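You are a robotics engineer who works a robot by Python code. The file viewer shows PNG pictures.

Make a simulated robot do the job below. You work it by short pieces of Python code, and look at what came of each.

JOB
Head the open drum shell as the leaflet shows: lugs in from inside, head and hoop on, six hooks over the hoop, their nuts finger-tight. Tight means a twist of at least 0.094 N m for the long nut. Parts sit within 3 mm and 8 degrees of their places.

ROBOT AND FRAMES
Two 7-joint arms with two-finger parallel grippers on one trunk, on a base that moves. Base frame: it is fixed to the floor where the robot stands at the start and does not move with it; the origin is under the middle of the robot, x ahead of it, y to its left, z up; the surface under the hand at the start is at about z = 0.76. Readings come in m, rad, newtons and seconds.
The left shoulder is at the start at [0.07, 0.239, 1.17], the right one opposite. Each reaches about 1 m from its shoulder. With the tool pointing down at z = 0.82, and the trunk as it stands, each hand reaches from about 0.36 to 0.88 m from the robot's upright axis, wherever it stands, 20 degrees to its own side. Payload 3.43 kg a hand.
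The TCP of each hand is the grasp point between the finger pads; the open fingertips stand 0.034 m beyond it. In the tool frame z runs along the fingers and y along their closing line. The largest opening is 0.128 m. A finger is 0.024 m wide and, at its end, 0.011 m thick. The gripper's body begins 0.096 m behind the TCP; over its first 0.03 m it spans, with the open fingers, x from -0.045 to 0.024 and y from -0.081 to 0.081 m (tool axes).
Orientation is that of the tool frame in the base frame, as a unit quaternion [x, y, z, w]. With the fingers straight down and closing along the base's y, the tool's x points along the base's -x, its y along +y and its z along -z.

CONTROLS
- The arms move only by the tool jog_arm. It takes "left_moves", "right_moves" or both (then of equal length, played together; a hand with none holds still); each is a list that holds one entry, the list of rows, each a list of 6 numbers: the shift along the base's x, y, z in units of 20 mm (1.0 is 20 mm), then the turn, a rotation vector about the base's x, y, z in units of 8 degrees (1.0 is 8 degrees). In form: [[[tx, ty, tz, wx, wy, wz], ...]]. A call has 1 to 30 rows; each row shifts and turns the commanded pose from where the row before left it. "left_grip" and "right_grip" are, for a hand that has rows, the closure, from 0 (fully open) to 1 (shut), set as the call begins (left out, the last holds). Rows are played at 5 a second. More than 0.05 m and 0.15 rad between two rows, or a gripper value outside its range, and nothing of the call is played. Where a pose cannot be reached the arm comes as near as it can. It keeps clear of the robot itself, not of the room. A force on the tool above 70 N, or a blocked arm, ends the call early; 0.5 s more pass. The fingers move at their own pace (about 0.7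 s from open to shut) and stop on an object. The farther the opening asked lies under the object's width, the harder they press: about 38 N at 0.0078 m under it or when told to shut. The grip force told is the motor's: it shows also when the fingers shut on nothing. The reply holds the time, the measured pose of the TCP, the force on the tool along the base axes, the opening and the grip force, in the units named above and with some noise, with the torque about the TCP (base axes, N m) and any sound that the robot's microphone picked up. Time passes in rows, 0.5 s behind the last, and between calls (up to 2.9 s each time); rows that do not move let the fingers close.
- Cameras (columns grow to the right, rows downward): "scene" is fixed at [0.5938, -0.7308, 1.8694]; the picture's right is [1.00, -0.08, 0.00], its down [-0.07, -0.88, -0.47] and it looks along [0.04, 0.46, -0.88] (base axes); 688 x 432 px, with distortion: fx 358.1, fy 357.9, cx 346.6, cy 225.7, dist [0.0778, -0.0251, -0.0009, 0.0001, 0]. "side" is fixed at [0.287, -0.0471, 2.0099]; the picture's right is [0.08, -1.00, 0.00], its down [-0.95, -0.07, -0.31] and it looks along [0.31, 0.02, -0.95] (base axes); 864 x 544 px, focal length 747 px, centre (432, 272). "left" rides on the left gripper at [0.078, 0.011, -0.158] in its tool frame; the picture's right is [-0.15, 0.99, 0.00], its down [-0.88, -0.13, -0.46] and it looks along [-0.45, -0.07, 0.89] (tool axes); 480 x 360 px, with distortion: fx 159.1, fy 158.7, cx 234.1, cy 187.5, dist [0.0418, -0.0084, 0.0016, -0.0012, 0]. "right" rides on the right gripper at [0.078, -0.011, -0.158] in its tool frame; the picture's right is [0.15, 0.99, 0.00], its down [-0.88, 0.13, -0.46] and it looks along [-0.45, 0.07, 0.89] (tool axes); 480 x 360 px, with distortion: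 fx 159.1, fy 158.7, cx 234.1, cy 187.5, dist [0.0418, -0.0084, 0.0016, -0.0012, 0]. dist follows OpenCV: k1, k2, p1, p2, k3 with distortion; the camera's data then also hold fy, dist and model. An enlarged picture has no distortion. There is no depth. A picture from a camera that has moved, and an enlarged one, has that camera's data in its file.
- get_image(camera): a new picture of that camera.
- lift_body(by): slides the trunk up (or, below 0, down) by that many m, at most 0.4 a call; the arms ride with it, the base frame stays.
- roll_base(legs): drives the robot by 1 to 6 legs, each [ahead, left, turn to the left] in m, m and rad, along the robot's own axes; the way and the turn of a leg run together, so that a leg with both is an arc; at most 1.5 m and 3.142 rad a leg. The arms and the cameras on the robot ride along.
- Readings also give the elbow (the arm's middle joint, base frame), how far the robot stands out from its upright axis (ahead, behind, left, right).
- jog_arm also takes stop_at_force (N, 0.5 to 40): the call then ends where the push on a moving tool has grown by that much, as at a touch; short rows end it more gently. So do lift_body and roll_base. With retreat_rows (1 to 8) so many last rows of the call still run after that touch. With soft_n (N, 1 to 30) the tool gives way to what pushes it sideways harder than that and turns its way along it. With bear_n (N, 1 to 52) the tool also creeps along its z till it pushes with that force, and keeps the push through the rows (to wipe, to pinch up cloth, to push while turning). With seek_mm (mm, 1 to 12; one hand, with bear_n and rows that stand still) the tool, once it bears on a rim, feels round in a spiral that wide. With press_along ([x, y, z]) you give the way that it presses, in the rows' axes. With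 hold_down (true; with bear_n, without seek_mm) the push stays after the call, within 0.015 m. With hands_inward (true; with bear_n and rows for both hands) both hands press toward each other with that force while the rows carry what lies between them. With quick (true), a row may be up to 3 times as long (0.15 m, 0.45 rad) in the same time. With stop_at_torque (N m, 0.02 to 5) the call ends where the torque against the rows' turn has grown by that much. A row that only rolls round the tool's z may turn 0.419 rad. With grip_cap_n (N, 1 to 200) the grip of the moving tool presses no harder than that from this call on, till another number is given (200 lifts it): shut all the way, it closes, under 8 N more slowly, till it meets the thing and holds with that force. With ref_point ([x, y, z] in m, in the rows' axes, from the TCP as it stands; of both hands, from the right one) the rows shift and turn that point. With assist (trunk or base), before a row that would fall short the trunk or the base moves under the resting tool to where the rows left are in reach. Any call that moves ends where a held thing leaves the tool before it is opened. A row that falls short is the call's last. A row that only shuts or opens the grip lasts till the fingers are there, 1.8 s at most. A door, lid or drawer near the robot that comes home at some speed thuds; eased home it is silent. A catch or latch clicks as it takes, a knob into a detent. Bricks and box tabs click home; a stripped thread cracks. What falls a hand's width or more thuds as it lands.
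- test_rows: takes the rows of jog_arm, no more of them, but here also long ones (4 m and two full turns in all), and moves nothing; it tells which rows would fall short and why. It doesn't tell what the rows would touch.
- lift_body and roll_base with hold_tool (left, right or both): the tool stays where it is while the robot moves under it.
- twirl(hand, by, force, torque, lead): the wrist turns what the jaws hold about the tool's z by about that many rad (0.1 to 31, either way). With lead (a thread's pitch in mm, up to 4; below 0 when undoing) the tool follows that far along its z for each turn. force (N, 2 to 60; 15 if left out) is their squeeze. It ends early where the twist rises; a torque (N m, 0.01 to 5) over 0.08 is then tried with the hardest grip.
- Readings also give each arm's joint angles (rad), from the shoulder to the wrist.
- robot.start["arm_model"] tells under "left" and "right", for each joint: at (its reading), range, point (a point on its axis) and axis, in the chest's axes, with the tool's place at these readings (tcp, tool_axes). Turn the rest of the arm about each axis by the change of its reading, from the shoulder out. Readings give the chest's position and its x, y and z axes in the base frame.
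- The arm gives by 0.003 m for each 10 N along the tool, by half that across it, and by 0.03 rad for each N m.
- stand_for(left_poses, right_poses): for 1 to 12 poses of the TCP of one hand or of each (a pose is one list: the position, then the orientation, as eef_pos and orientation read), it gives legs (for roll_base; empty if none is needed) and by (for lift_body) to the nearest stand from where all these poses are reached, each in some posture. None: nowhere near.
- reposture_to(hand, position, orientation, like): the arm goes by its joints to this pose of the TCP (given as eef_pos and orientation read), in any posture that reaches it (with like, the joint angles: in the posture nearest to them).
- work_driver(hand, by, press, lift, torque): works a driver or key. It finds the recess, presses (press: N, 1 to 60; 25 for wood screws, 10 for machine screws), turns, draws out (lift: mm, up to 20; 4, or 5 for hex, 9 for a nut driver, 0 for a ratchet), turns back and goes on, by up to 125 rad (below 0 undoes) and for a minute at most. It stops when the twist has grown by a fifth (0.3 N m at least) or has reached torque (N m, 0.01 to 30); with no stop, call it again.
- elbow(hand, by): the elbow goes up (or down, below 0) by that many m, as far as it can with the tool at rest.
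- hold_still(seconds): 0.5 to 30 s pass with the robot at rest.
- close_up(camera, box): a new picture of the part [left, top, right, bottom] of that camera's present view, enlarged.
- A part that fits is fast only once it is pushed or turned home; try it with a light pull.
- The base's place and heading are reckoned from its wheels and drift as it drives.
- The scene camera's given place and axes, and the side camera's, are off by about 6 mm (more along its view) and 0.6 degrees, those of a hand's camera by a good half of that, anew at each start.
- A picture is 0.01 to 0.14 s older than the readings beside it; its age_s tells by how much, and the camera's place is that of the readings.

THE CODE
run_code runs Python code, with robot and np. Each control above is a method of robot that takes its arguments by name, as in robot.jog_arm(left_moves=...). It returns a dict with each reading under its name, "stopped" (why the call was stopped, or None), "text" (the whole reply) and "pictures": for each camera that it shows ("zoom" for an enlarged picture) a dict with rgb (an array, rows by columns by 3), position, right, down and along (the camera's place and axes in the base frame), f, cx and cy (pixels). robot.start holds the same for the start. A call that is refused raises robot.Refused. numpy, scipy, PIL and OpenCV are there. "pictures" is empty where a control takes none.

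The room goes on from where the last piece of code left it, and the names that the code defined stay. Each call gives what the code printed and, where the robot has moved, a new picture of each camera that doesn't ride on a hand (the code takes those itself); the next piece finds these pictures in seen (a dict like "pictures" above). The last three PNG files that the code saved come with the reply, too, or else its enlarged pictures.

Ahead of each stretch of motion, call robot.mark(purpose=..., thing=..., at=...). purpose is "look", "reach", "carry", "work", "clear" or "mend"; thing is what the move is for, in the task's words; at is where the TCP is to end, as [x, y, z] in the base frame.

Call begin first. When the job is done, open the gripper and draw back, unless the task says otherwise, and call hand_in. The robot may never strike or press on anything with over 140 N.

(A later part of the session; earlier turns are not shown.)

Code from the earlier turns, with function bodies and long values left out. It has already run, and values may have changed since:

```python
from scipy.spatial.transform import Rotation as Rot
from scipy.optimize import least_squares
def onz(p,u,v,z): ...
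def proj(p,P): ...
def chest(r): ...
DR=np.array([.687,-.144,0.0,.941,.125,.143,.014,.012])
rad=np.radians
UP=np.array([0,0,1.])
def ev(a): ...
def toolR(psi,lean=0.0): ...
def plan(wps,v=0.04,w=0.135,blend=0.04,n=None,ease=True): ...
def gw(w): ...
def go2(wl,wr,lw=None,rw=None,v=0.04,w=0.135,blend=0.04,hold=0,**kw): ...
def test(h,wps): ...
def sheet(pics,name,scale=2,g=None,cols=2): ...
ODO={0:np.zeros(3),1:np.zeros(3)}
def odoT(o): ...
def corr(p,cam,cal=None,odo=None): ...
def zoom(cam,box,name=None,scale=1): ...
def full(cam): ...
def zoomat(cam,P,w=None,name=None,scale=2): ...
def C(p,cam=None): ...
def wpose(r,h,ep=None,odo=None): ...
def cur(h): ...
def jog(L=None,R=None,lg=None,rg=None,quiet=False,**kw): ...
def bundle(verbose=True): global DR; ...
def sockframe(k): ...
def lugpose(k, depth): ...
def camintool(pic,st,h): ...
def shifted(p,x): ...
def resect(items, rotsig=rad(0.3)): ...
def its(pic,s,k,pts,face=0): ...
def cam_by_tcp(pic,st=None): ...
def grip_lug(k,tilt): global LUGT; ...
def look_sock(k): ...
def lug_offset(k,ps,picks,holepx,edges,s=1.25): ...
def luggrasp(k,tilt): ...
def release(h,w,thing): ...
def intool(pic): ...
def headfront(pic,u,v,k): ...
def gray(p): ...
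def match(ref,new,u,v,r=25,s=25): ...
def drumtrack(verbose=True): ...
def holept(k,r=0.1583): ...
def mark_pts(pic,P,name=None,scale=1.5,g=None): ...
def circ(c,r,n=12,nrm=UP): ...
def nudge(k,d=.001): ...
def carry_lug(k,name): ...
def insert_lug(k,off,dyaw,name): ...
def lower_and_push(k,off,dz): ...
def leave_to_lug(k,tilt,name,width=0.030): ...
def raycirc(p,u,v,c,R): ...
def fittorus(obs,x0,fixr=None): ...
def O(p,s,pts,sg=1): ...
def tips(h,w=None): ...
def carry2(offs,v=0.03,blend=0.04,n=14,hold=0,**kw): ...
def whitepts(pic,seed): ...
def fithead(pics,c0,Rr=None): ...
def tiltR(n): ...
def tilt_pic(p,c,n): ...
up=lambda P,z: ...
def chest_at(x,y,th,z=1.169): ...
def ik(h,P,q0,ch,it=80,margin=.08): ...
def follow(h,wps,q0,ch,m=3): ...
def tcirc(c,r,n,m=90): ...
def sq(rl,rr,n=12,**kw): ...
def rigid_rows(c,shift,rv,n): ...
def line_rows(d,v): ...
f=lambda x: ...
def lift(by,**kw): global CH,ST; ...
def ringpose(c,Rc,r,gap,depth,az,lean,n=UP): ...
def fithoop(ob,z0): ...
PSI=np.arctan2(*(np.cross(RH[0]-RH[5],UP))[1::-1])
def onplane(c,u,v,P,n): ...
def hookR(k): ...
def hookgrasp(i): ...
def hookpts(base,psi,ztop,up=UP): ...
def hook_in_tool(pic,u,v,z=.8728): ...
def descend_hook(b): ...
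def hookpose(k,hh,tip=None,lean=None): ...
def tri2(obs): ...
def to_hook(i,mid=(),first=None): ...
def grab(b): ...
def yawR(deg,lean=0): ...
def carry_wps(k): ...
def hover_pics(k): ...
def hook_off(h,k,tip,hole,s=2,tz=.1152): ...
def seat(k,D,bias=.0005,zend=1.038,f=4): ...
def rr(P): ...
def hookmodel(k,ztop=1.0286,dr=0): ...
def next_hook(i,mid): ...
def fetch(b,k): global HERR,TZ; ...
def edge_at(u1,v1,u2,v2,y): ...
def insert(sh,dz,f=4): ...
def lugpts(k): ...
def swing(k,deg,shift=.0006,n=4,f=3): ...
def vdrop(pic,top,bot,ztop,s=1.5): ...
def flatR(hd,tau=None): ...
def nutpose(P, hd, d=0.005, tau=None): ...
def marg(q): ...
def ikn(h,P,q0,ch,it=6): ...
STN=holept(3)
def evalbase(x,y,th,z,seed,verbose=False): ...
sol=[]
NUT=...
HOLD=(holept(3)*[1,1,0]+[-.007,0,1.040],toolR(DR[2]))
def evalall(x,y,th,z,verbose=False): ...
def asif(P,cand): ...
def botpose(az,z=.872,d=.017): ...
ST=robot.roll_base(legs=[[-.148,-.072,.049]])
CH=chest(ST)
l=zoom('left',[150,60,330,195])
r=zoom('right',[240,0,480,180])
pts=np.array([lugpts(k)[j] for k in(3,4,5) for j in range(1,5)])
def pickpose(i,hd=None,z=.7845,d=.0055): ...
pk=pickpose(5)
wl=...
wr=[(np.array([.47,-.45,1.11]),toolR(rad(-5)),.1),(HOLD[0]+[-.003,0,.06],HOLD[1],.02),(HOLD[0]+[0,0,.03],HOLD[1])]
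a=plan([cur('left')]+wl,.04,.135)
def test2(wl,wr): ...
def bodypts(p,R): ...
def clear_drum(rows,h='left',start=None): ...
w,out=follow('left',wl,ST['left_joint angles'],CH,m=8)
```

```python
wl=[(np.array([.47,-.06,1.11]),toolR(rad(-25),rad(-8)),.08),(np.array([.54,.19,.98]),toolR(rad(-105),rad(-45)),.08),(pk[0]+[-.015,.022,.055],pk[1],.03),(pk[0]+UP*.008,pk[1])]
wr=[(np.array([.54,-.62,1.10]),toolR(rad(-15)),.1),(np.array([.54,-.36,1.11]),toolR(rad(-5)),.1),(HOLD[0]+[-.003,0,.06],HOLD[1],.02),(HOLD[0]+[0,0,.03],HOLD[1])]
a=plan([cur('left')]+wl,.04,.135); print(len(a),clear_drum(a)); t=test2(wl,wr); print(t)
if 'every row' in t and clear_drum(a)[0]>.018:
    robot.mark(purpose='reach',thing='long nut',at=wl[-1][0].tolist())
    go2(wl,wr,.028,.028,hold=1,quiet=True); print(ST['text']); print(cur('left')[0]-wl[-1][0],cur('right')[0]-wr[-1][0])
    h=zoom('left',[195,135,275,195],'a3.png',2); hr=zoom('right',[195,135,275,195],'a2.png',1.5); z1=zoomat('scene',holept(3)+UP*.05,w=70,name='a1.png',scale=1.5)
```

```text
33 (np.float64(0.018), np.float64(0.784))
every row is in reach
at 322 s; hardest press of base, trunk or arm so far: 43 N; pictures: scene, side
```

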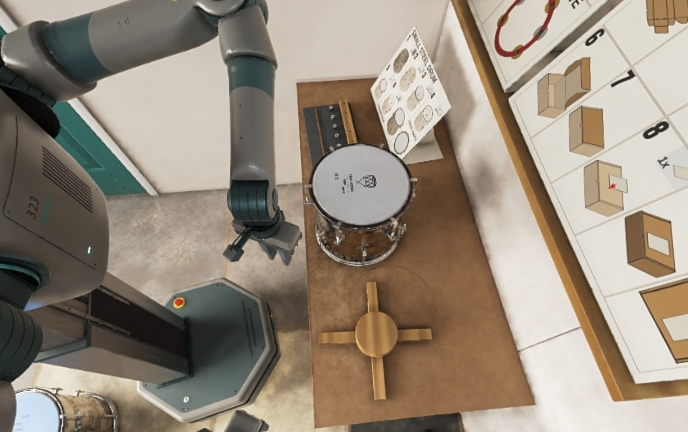

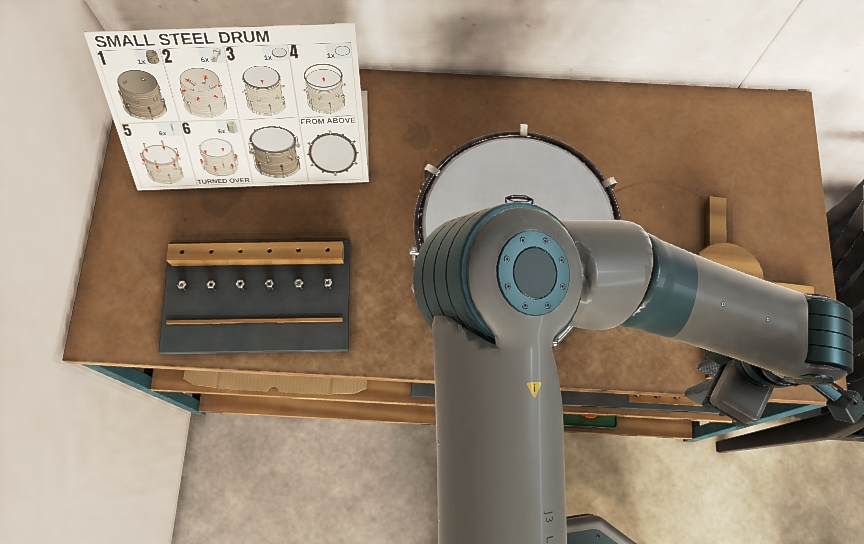

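```python
z1=zoomat('scene',cur('left')[0]-UP*.02,w=45); mark_pts(z1,tips('left'),'a1.png',1.5)
l=zoom('left',[120,90,360,270]); pts=np.array([lugpts(k)[j] for k in(3,4,5) for j in range(1,5)]); mark_pts(l,pts,'a2.png',2)
```

```text
at 322 s; hardest press of base, trunk or arm so far: 43 N; pictures: a1.png, a2.png
```

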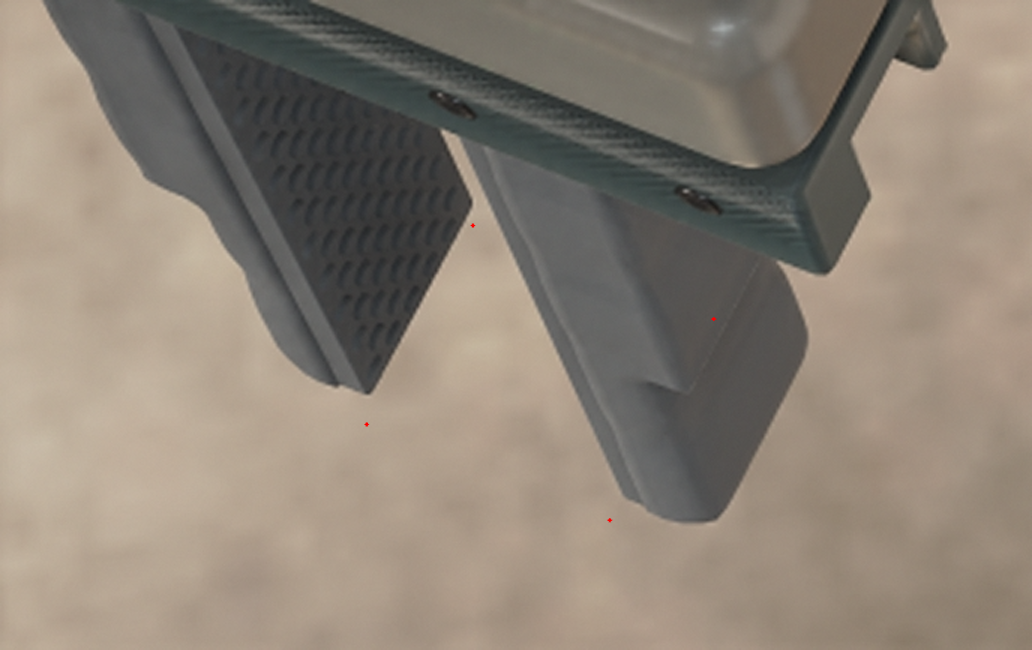

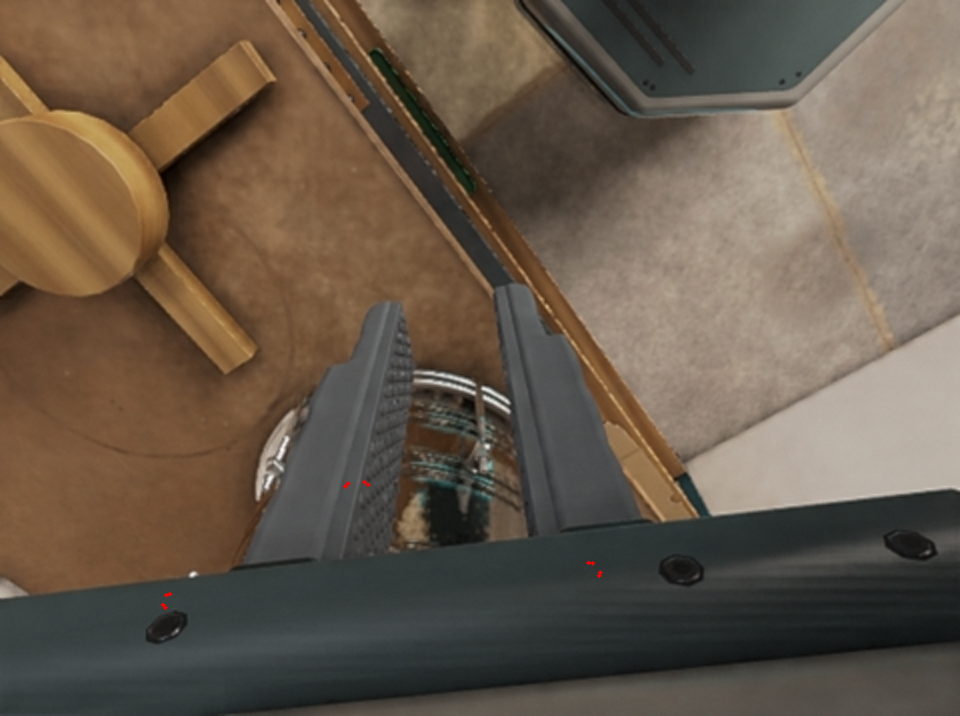

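```python
ODO[3]=ODO[2]+[.001,.0025,0]
wl[-1]=(pk[0]+UP*.010,pk[1])
robot.mark(purpose='reach',thing='long nut',at=wl[-1][0].tolist())
go2(wl,wr,.028,.028,hold=1,quiet=True); print(ST['text']); print(cur('left')[0]-wl[-1][0],cur('right')[0]-wr[-1][0])
h=zoom('left',[195,135,275,195],'a3.png',2); hr=zoom('right',[195,135,275,195],'a2.png',1.5); z1=zoomat('side',NUT[5],w=60,name='a1.png',scale=1.2)
```

```text
clock: 331.6
left_eef_pos: [0.6293, 0.1399, 0.8011]
left_orientation: [0.761, 0.242, 0.573, -0.183]
left_ft_force: [0.1, 0.0, -0.5]
left_ft_torque: [-0.02, 0.02, 0.01]
left_gripper_width: 0.0281
left_gripper_force: 0.1
left_joint angles: [0.948, 0.529, -2.105, 1.196, -0.344, -1.258, -0.663]
left_elbow: [0.287, 0.1207, 1.1474]
right_eef_pos: [0.5235, -0.1461, 1.0703]
right_orientation: [-0.004, 1.0, 0.0, 0.001]
right_ft_force: [0.1, 0.4, 1.0]
right_ft_torque: [0.0, 0.02, 0.01]
right_gripper_width: 0.0282
right_gripper_force: 0.1
right_joint angles: [1.494, 0.019, -1.681, 1.559, -1.653, 1.459, -1.377]
right_elbow: [0.5511, -0.4829, 1.3471]
left joints allow a turn about the tool's z of: [2.618, -5.411]
right joints allow a turn about the tool's z of: [4.363, -1.571]
trunk travel left (down, up): [-0.867, 0.073]
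robot x, y, heading: [0.02, -0.3834, 0.224]
stands out: [0.752, 0.299, 0.519, 0.301]
chest position: [0.0251, -0.3794, 1.3863]
chest axes: [[0.9748, 0.223, -0.0044], [-0.223, 0.9748, -0.0013], [0.004, 0.0022, 1.0]]
hardest press of base, trunk or arm so far: 43 N
stops so far: 1
[ 0.0037  0.0033 -0.0013] [0.0026 0.0016 0.0003]
at 332 s; hardest press of base, trunk or arm so far: 43 N; pictures: scene, side, a3.png, a2.png, a1.png
```

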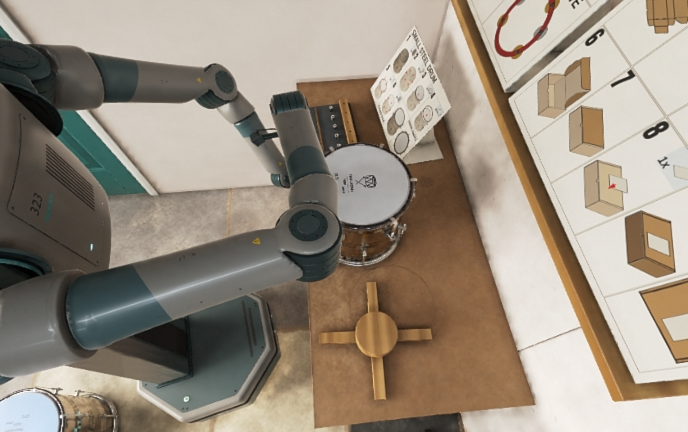

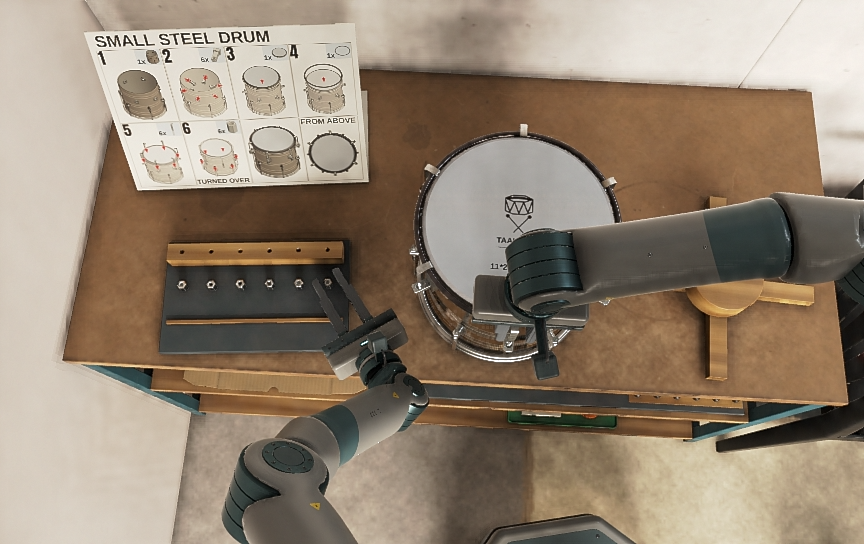

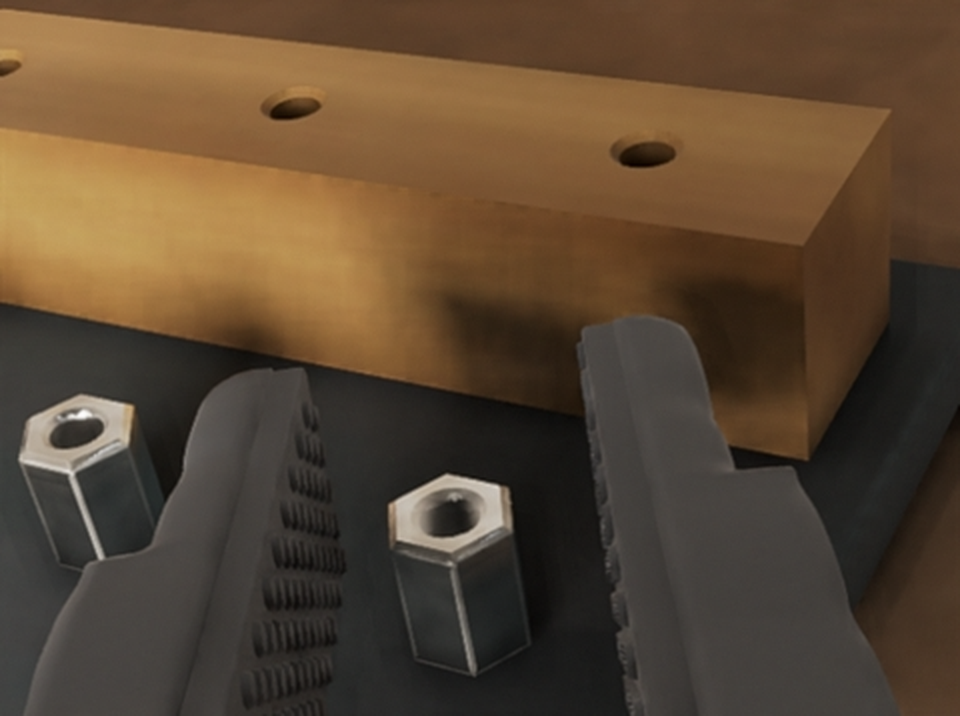

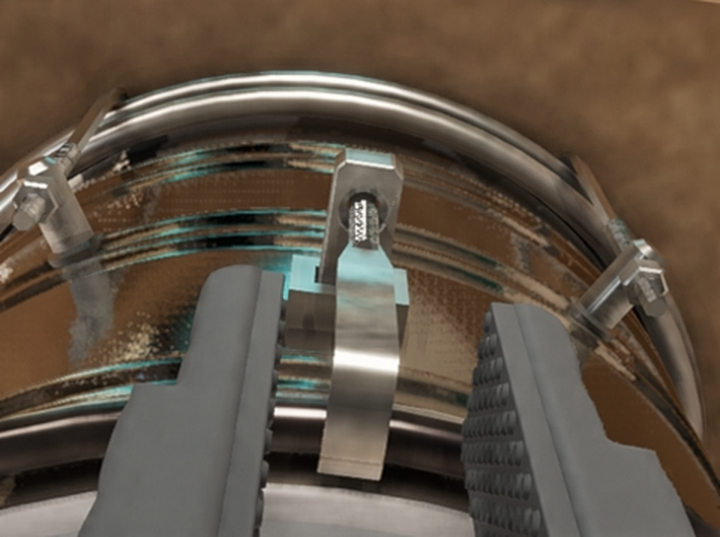

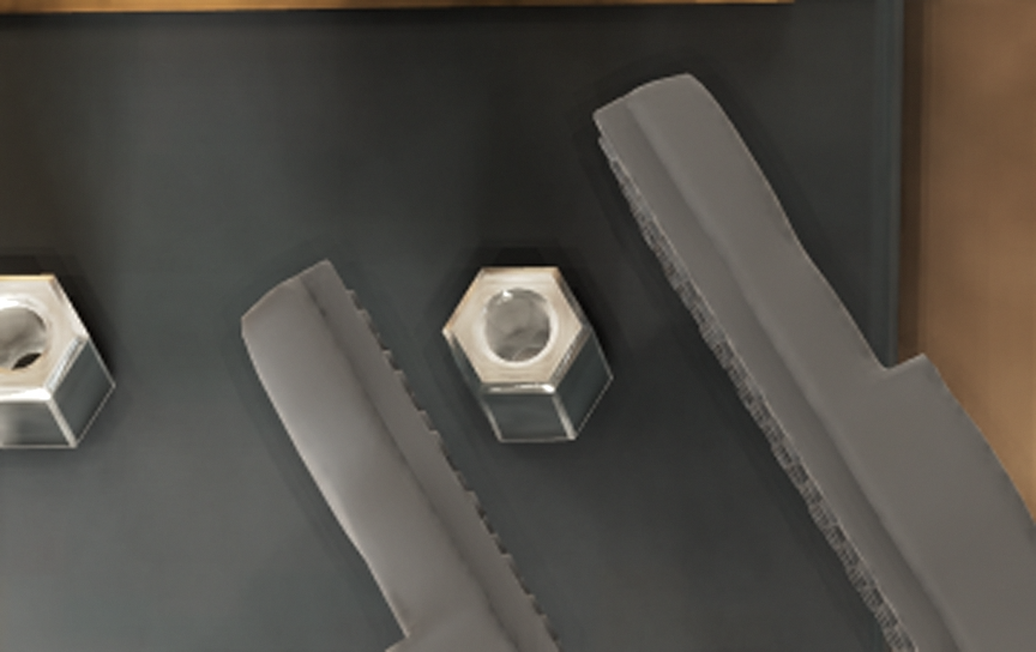

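```python
def nut_in_tool(h,uv,zs,nutuv,c1,c2,sh=2,ss=1.2,ztop=.7895):
    # hand ray in tool frame, and side-camera rays to the nut and the two upper pad corners; unknown: tool position
    p,R=wpose(h['st'],'left'); w=h['st']['left_gripper_width']
    N=onz(C(zs),nutuv[0]/ss,nutuv[1]/ss,ztop)
    def f(x):
        pc=np.array([x+R@[.0117,s*(w/2+.0005),.034] for s in(-1,1)])
        e1=(proj(C(zs),pc)*ss-np.array([c1,c2])).ravel()/10
        e2=(proj(intool(h),R.T@(N-x))[0]*sh-uv)/10
        return np.r_[e1,e2]
    s=least_squares(f,p,x_scale=1e-3); T=R.T@(N-s.x)
    print('tcp err',(s.x-p).round(4),'res mm',s.fun.round(2),'nut top in tool',T.round(4),'low corner z',(s.x+R@[-.0117,0,.034])[2].round(4),'tilt',np.degrees(np.arcsin(-R[2,2])).round(2),'roll',np.degrees(np.arcsin(R[2,1])).round(2))
    return s.x,N,T
X,N,T=nut_in_tool(h,(450,510),z1,(516,324),(329,260),(594,114))
print(pk[0],pk[0]-X)
```

```text
tcp err [-0.0009 -0.0032  0.    ] res mm [ 0.07  0.05 -0.35  0.19 -0.38  0.13] nut top in tool [-0.0042 -0.0015  0.0276] low corner z 0.7805 tilt 16.02 roll -0.07
[0.6253 0.1394 0.7924] [-0.0028 -0.0001 -0.0088]
at 332 s; hardest press of base, trunk or arm so far: 43 N; pictures: none, as the robot has not moved
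```

```python
sh=pk[0]-X; sh[2]=-.0085
p=cur('left')[0]; robot.mark(purpose='reach',thing='long nut',at=(p+sh).tolist())
jog(L=[np.r_[sh*[a,a,b]/.02,0,0,0] for a,b in((.6,.4),(.4,.35),(0,.25))]+[np.zeros(6)],stop_at_force=3,quiet=True); print(cur('left')[0]-p,ST['stopped'],ST['left_ft_force'])
h=zoom('left',[195,135,275,195],'a3.png',2); z1=zoomat('side',NUT[5],w=60,name='a1.png',scale=1.2)
```

```text
[-0.0046 -0.001  -0.009 ] None [-0.1, -0.5, 0.4]
at 333 s; hardest press of base, trunk or arm so far: 43 N; pictures: scene, side, a3.png, a1.png
```

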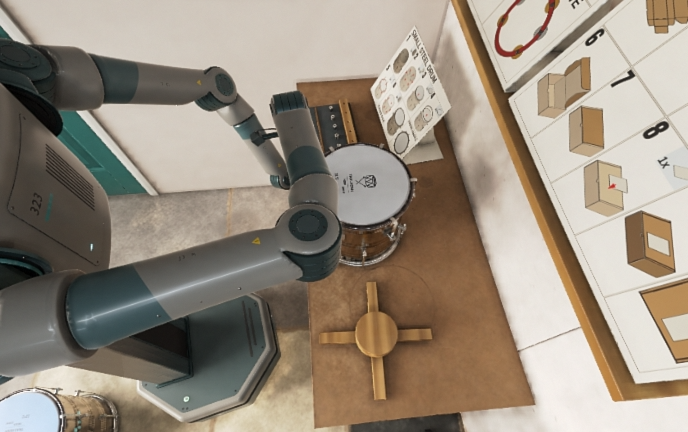

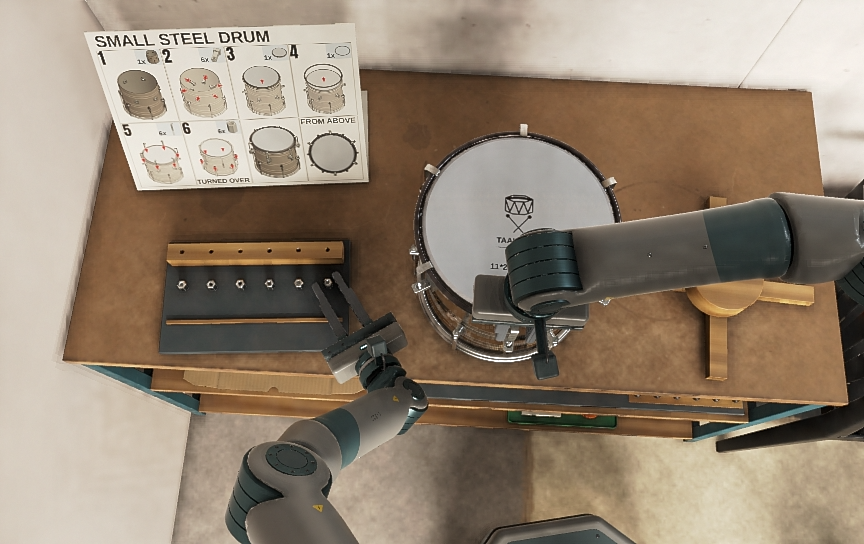

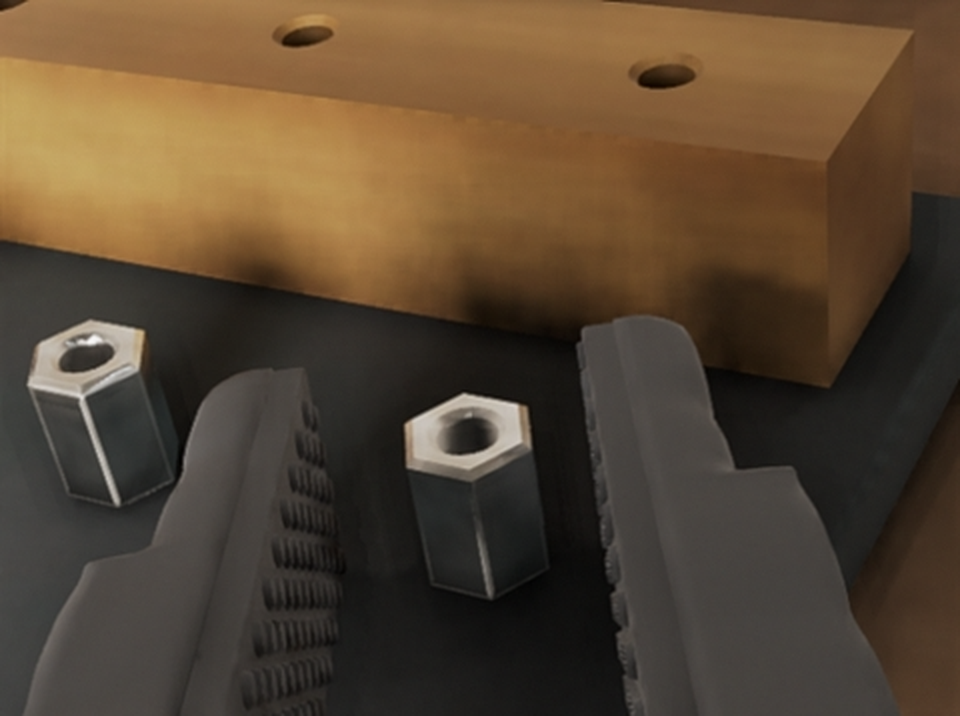

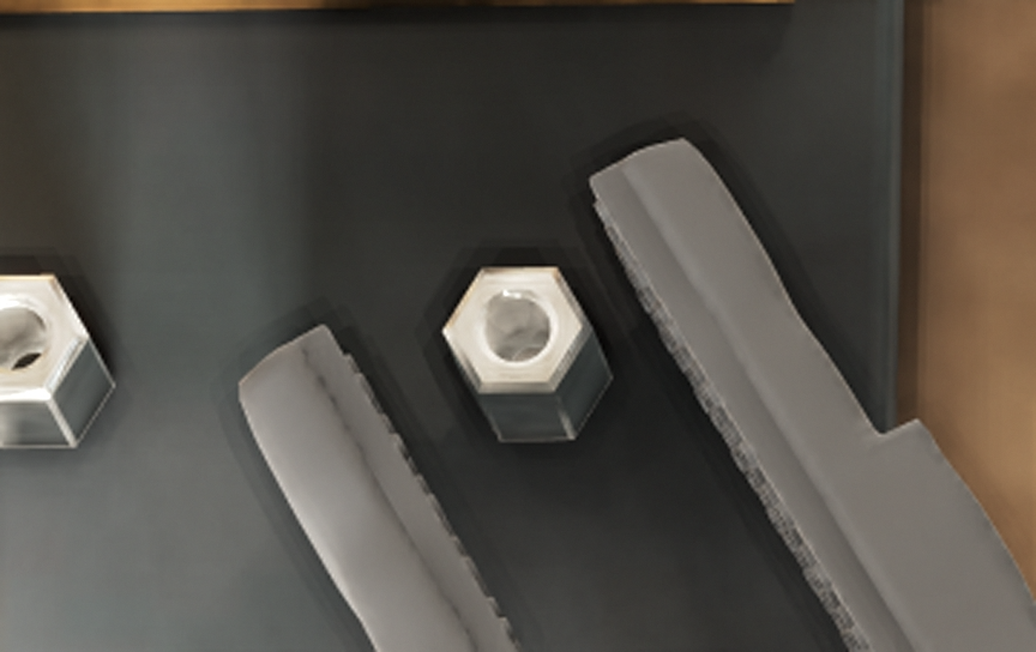

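```python
X,N,T=nut_in_tool(h,(467,431),z1,(516,324),(324,324),(590,179))
print(pk[0]-X); R=cur('left')[1]; a=R[:,2]*[1,1,0]; a/=np.linalg.norm(a); print('tip centre beyond axis',(X+R[:,2]*.034-N)@a,'lateral',(N-X)@R[:,1])
```

```text
tcp err [-0.0005 -0.0012  0.0011] res mm [ 0.23  0.06 -0.44  0.11 -0.27  0.09] nut top in tool [0.0042 0.0017 0.0282] low corner z 0.7726 tilt 16.04 roll -0.0
[ 0.0014 -0.0011 -0.0009]
tip centre beyond axis 0.004444812528475248 lateral 0.0017113814159428076
at 333 s; hardest press of base, trunk or arm so far: 43 N; pictures: none, as the robot has not moved
```

```python
robot.mark(purpose='reach',thing='long nut',at=cur('left')[0].tolist())
jog(L=np.zeros((1,6)),lg=gw(.0075),quiet=True); print(ST['left_gripper_width'],ST['left_gripper_force'],ST['left_ft_force'])
RPICK=cur('left')[1]; UPT=RPICK.T@UP
h=zoom('left',[215,155,255,185],'a3.png',2); z1=zoomat('side',NUT[5],w=60,name='a2.png',scale=1.2)
robot.mark(purpose='look',thing='hook',at=cur('right')[0].tolist())
p=cur('right')[0]; ST=robot.elbow(hand='right',by=.17); CH=chest(ST); print(ST['right_elbow'],cur('right')[0]-p,ST['right_joint angles'],ST['left_ft_force'])
zs=zoomat('scene',holept(3)+UP*.05,w=70,name='a1.png',scale=2)
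```

```text
0.0125 20.8 [1.1, -1.0, 2.2]
[0.504, -0.4126, 1.5157] [-0.0006  0.0002  0.0001] [1.943, -0.182, -2.29, 1.557, -1.07, 0.853, -1.517] [0.6, 0.1, 4.0]
at 335 s; hardest press of base, trunk or arm so far: 43 N; pictures: scene, side, a3.png, a2.png, a1.png
```

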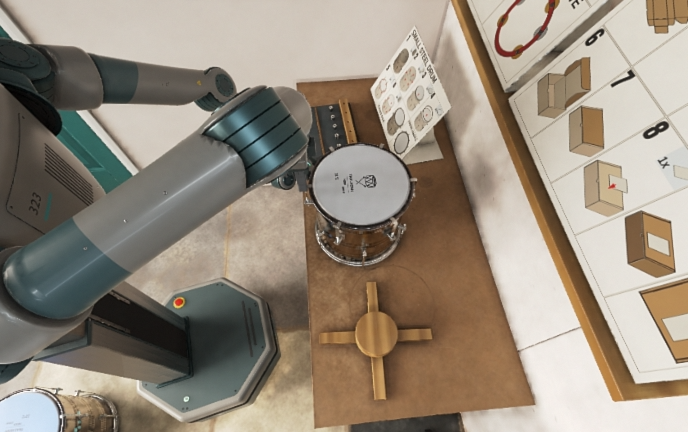

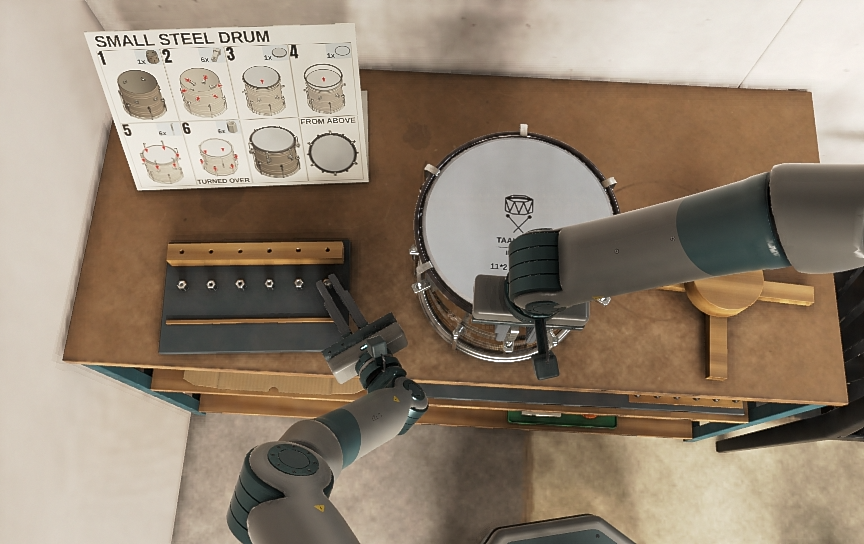

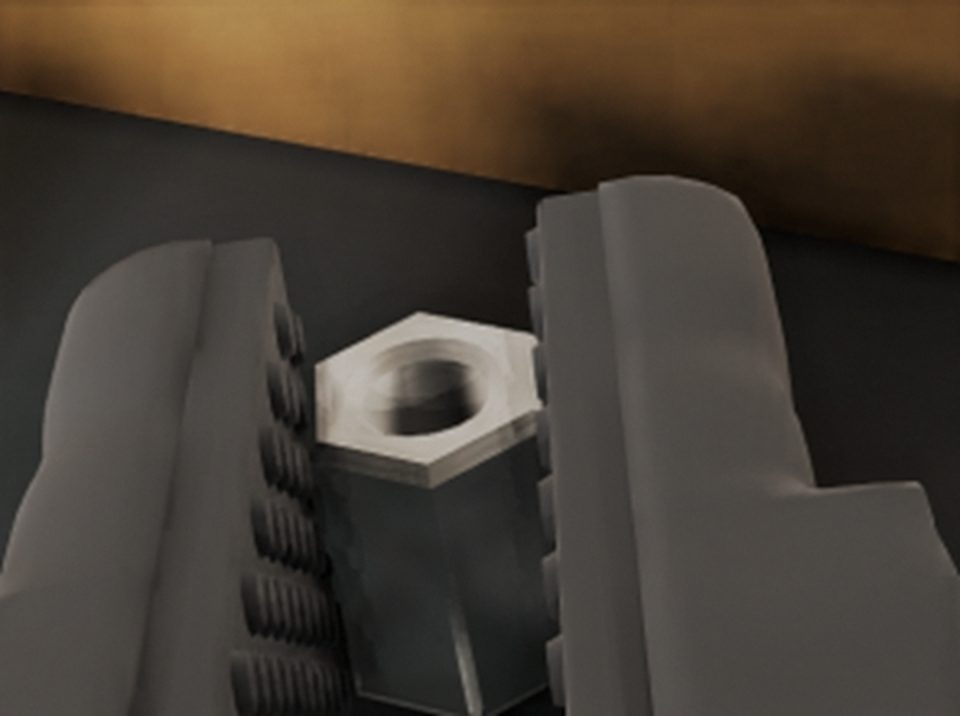

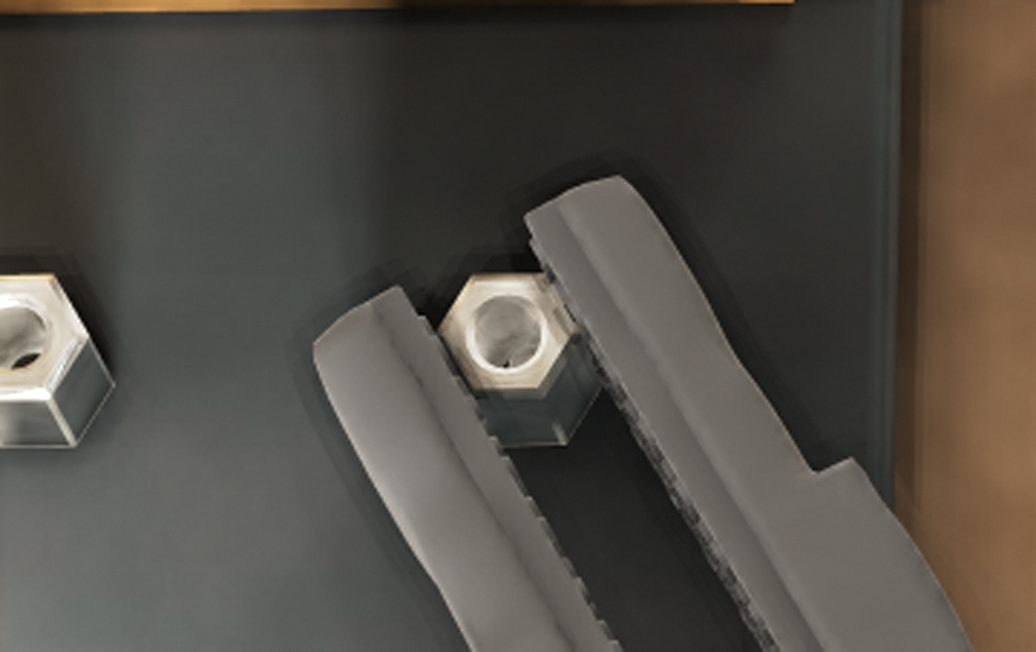

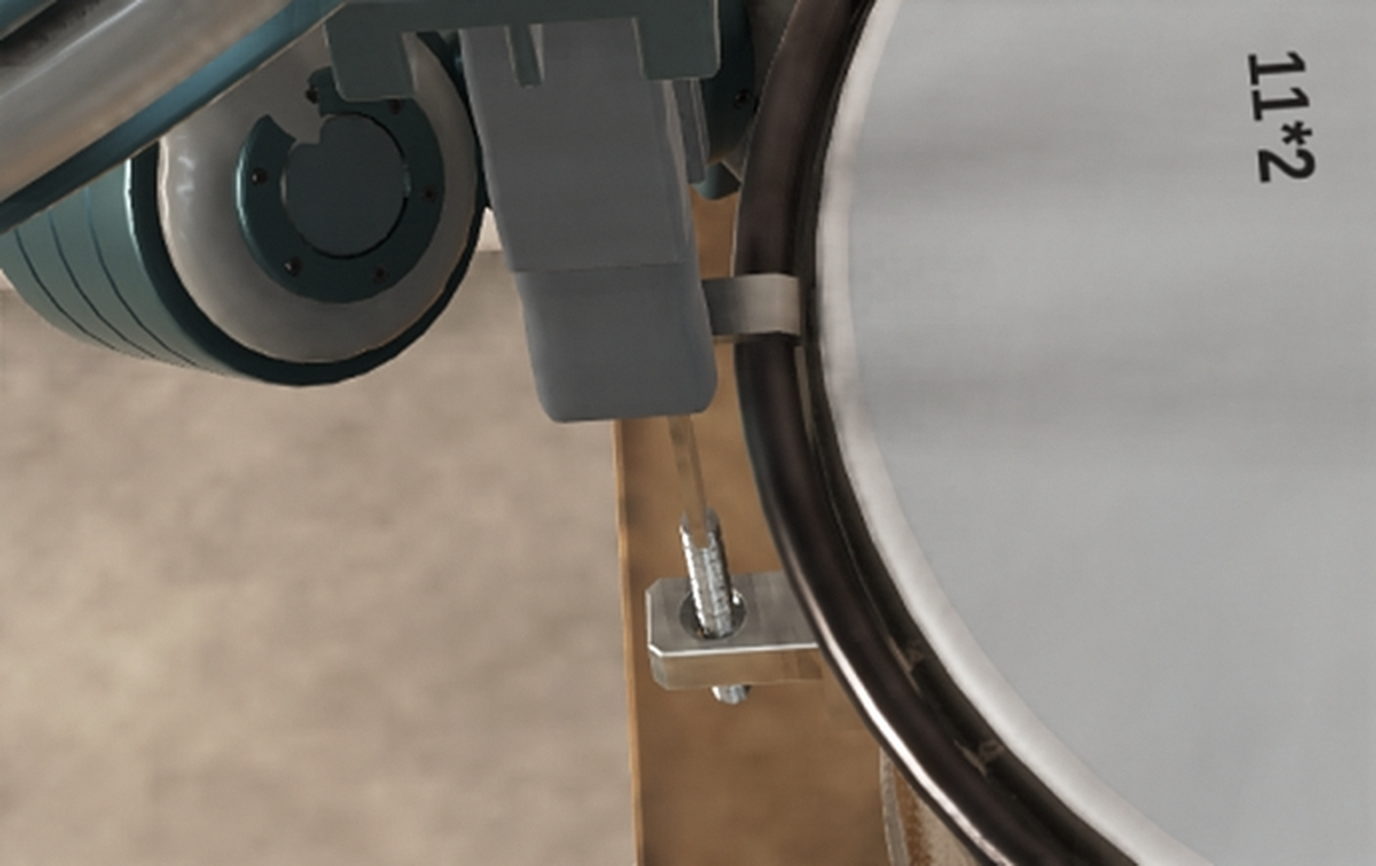

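```python
X,N,NT=nut_in_tool(dict(h),(428,387),z1,(505,331),(400,285),(525,217))
hr=zoom('right',[195,135,275,195],'a2.png',1.5)
p,R=cur('right'); c=C(hr)
print(proj(c,np.array([p+R@[.0117,s*.0145,.034] for s in(-1,1)]))*1.5)
print('finger front edge/back edge x by scene',[onplane(C(zs),u/2,v/2,p+[0,-.025,0],np.array([0,1.,0])).round(4) for u,v in((715,385),(543,405),(630,417))],p)
print('strip',[onplane(C(zs),u/2,v/2,np.array([0,-.1495,0]),np.array([0,1.,0])).round(4) for u,v in((679,420),(694,490))])
print('rod',[onplane(C(zs),u/2,v/2,np.array([0,-.1445,0]),np.array([0,1.,0])).round(4) for u,v in((702,540),(731,692))])
print('bend by right cam',onz(c,365/1.5,360/1.5,1.0267),'hole',onz(c,363/1.5,213/1.5,.9457))
```

```text
tcp err [-0.0008 -0.001   0.0011] res mm [-0.15  0.23 -0.6   0.35 -0.49  0.14] nut top in tool [0.0043 0.0003 0.0283] low corner z 0.7726 tilt 16.05 roll 0.02
[[285.8587 274.567 ]
 [488.9731 302.4926]]
finger front edge/back edge x by scene [array([ 0.5353, -0.1681,  1.0418]), array([ 0.5111, -0.1681,  1.0395]), array([ 0.5228, -0.1681,  1.0352])] [ 0.5227 -0.1431  1.0704]
strip [array([ 0.5274, -0.1495,  1.0062]), array([ 0.5279, -0.1495,  0.9876])]
rod [array([ 0.5272, -0.1445,  0.9664]), array([ 0.5278, -0.1445,  0.9228])]
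bend by right cam [ 0.5263 -0.144   1.0267] hole [ 0.5277 -0.1431  0.9457]
at 335 s; hardest press of base, trunk or arm so far: 43 N; pictures: a2.png
```

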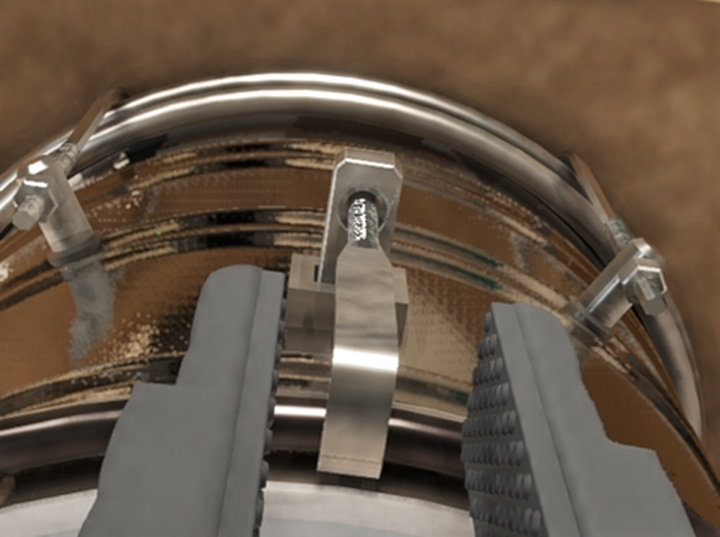

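```python
def heldR(hd):
    # orientation with heading hd that keeps the nut upright as it was picked
    a=RPICK[:,2]; return Rot.from_rotvec(UP*(hd-np.arctan2(a[1],a[0]))).as_matrix()@RPICK
def nutat(P,hd): R=heldR(hd); return np.array(P)-R@NT,R
ROD=np.array([.5278,-.1445,.9228]); H0=rad(-25)
p,R=cur('left')
wl=[(p+[-.008,.008,.04],R,.02),nutat([.545,.10,.885],rad(15))+(.06,),nutat([.465,-.04,.90],rad(-12))+(.05,),nutat(ROD+[-.035,.012,-.02],H0)+(.02,),nutat(ROD-UP*.015,H0)+(.005,),nutat(ROD-UP*.007,H0)]
pr,Rr=cur('right')
wr=[(pr+[-.002,-.0005,-.012],HOLD[1],.005),(pr+[-.002,-.0005,-.030],HOLD[1])]
a=plan([cur('left')]+wl,.03,.12); print(len(a),clear_drum(a[:-5])); print(test2(wl,wr))
w,out=follow('left',wl,ST['left_joint angles'],CH,m=8); print(w)
for q,e,el in out: print(q.round(2),el.round(3))
print(test('left',wl+[nutat(ROD,rad(a)) for a in(0,30,60,0,-30,-60)]))
```

```text
17 (np.float64(0.022), np.float64(0.785))
every row is in reach
0.0001407198357446762
[ 0.99  0.6  -2.11  1.31 -0.34 -1.29 -0.69] [0.279 0.147 1.171]
[ 1.08  0.84 -2.29  1.79 -0.7  -1.33 -0.74] [0.217 0.221 1.224]
[ 1.09  0.87 -2.46  1.99 -1.08 -1.24 -0.82] [0.206 0.228 1.23 ]
[ 1.15  0.73 -2.47  1.96 -1.1  -1.11 -0.84] [0.259 0.197 1.227]
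[ 1.18  0.68 -2.44  1.93 -1.04 -1.07 -0.83] [0.28  0.185 1.232]
[ 1.2   0.69 -2.44  1.95 -1.03 -1.07 -0.84] [0.279 0.187 1.238]
every row is in reach
at 335 s; hardest press of base, trunk or arm so far: 43 N; pictures: scene, side
```

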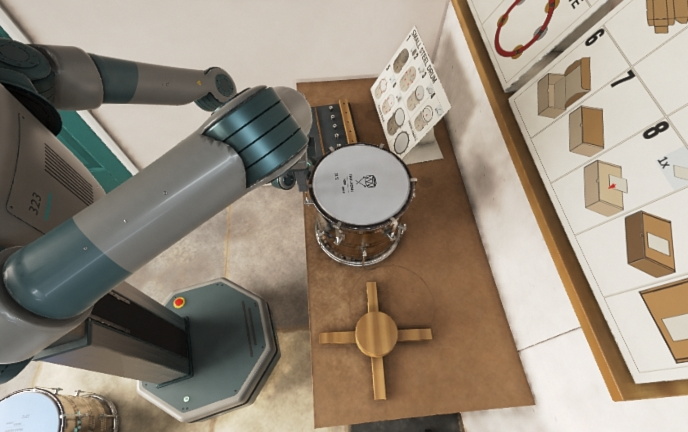

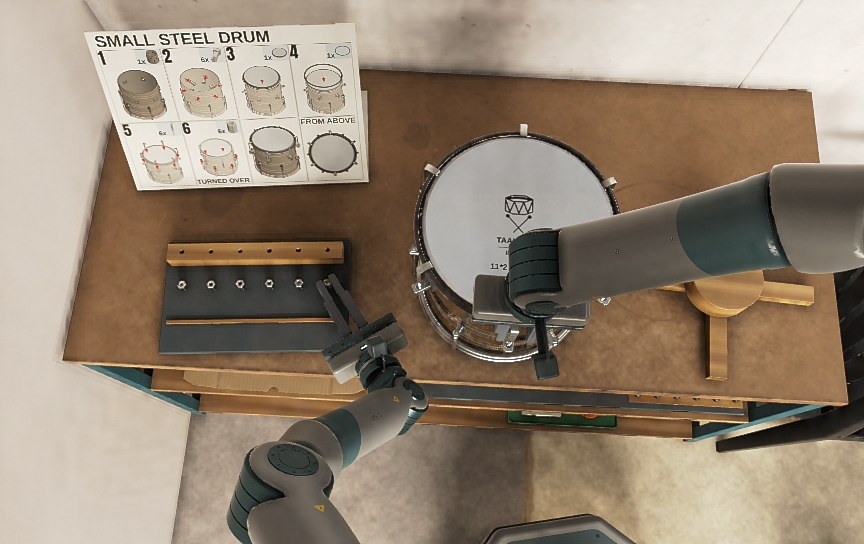

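```python
robot.mark(purpose='carry',thing='long nut',at=wl[-1][0].tolist())
go2(wl,wr,v=.028,w=.11,hold=2,quiet=True); print(cur('left')[0]-wl[-1][0],cur('right')[0]-wr[-1][0],ST['stopped'],ST['left_ft_force'],ST['right_ft_force'],ST['left_joint angles'],ST['right_elbow'])
def station_pics(P=None):
    P=ROD if P is None else P
    h=zoom('left',[205,140,265,185],'a3.png',2); zs=zoomat('scene',P+UP*.012,w=36,name='a1.png',scale=1.5); hr=zoom('right',[195,135,275,195],'a2.png',1.5)
    return h,zs,hr
h,zs,hr=station_pics()
```

```text
[-0.0006 -0.0003  0.0002] [0.0007 0.0003 0.0011] None [-0.4, 0.4, 0.5] [-0.4, -0.3, 0.0] [0.997, 0.812, -2.129, 1.962, -1.058, -0.892, -0.995] [0.5269, -0.4315, 1.4658]
at 340 s; hardest press of base, trunk or arm so far: 43 N; pictures: scene, side, a3.png, a1.png, a2.png
```

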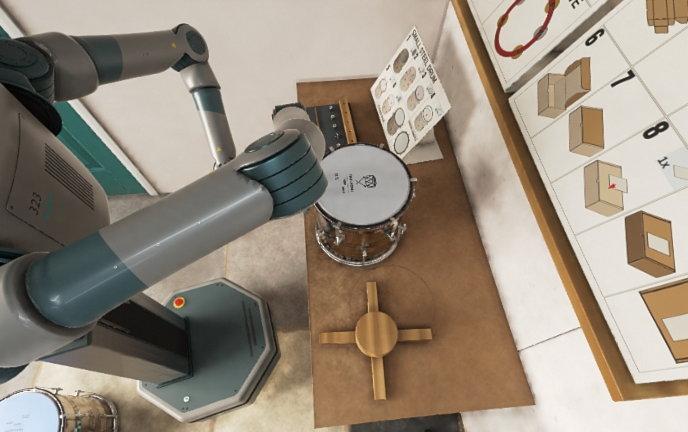

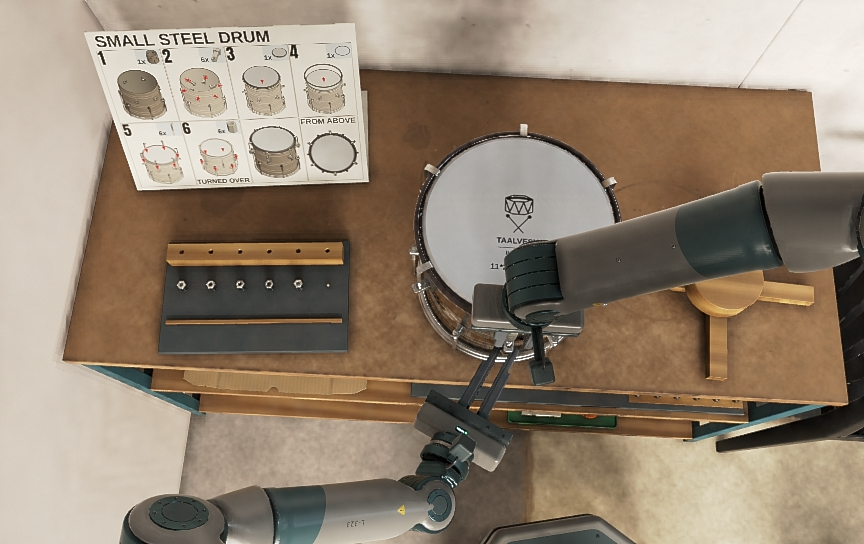

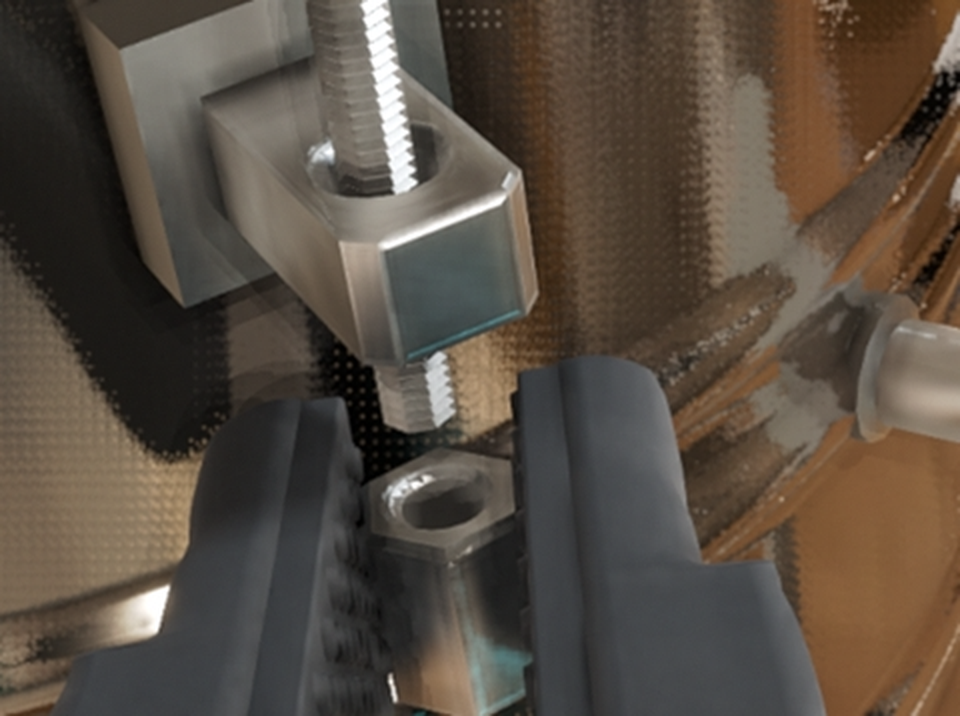

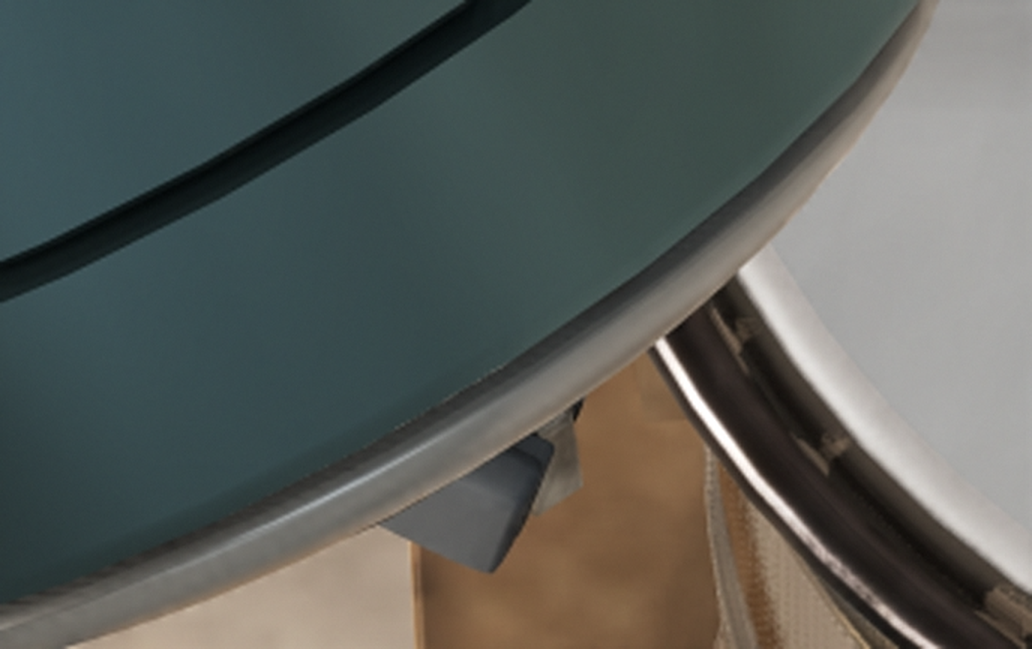

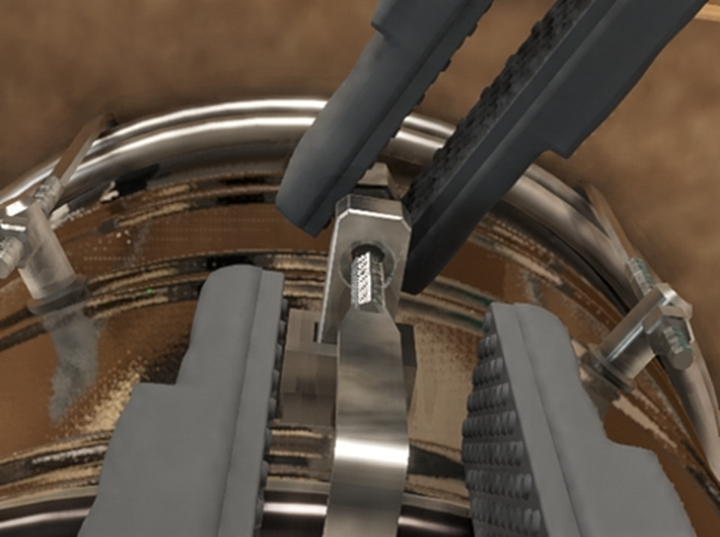

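```python
c=C(hr); pr,Rr=cur('right'); print('hook bend in right tool',Rr.T@(onz(c,372/1.5,454/1.5,1.0267)-pr))
robot.mark(purpose='reach',thing='hook',at=pr.tolist())
jog(R=np.zeros((1,6)),rg=gw(.004),quiet=True); print(ST['right_gripper_width'],ST['right_gripper_force'],ST['right_ft_force'],ST['right_ft_torque'],cur('right')[0]-pr)
h=zoom('left',[205,140,265,185],'a3.png',2); zs=zoomat('side',ROD,w=60,name='a1.png',scale=1.2); hr=zoom('right',[215,140,265,177.5],'a2.png',2)
```

```text
hook bend in right tool [-0.0027 -0.0009  0.0148]
0.0093 25.0 [0.7, -0.6, 0.0] [-0.01, -0.03, 0.01] [-0.0011  0.0005 -0.0009]
at 341 s; hardest press of base, trunk or arm so far: 43 N; pictures: scene, side, a3.png, a1.png, a2.png
```

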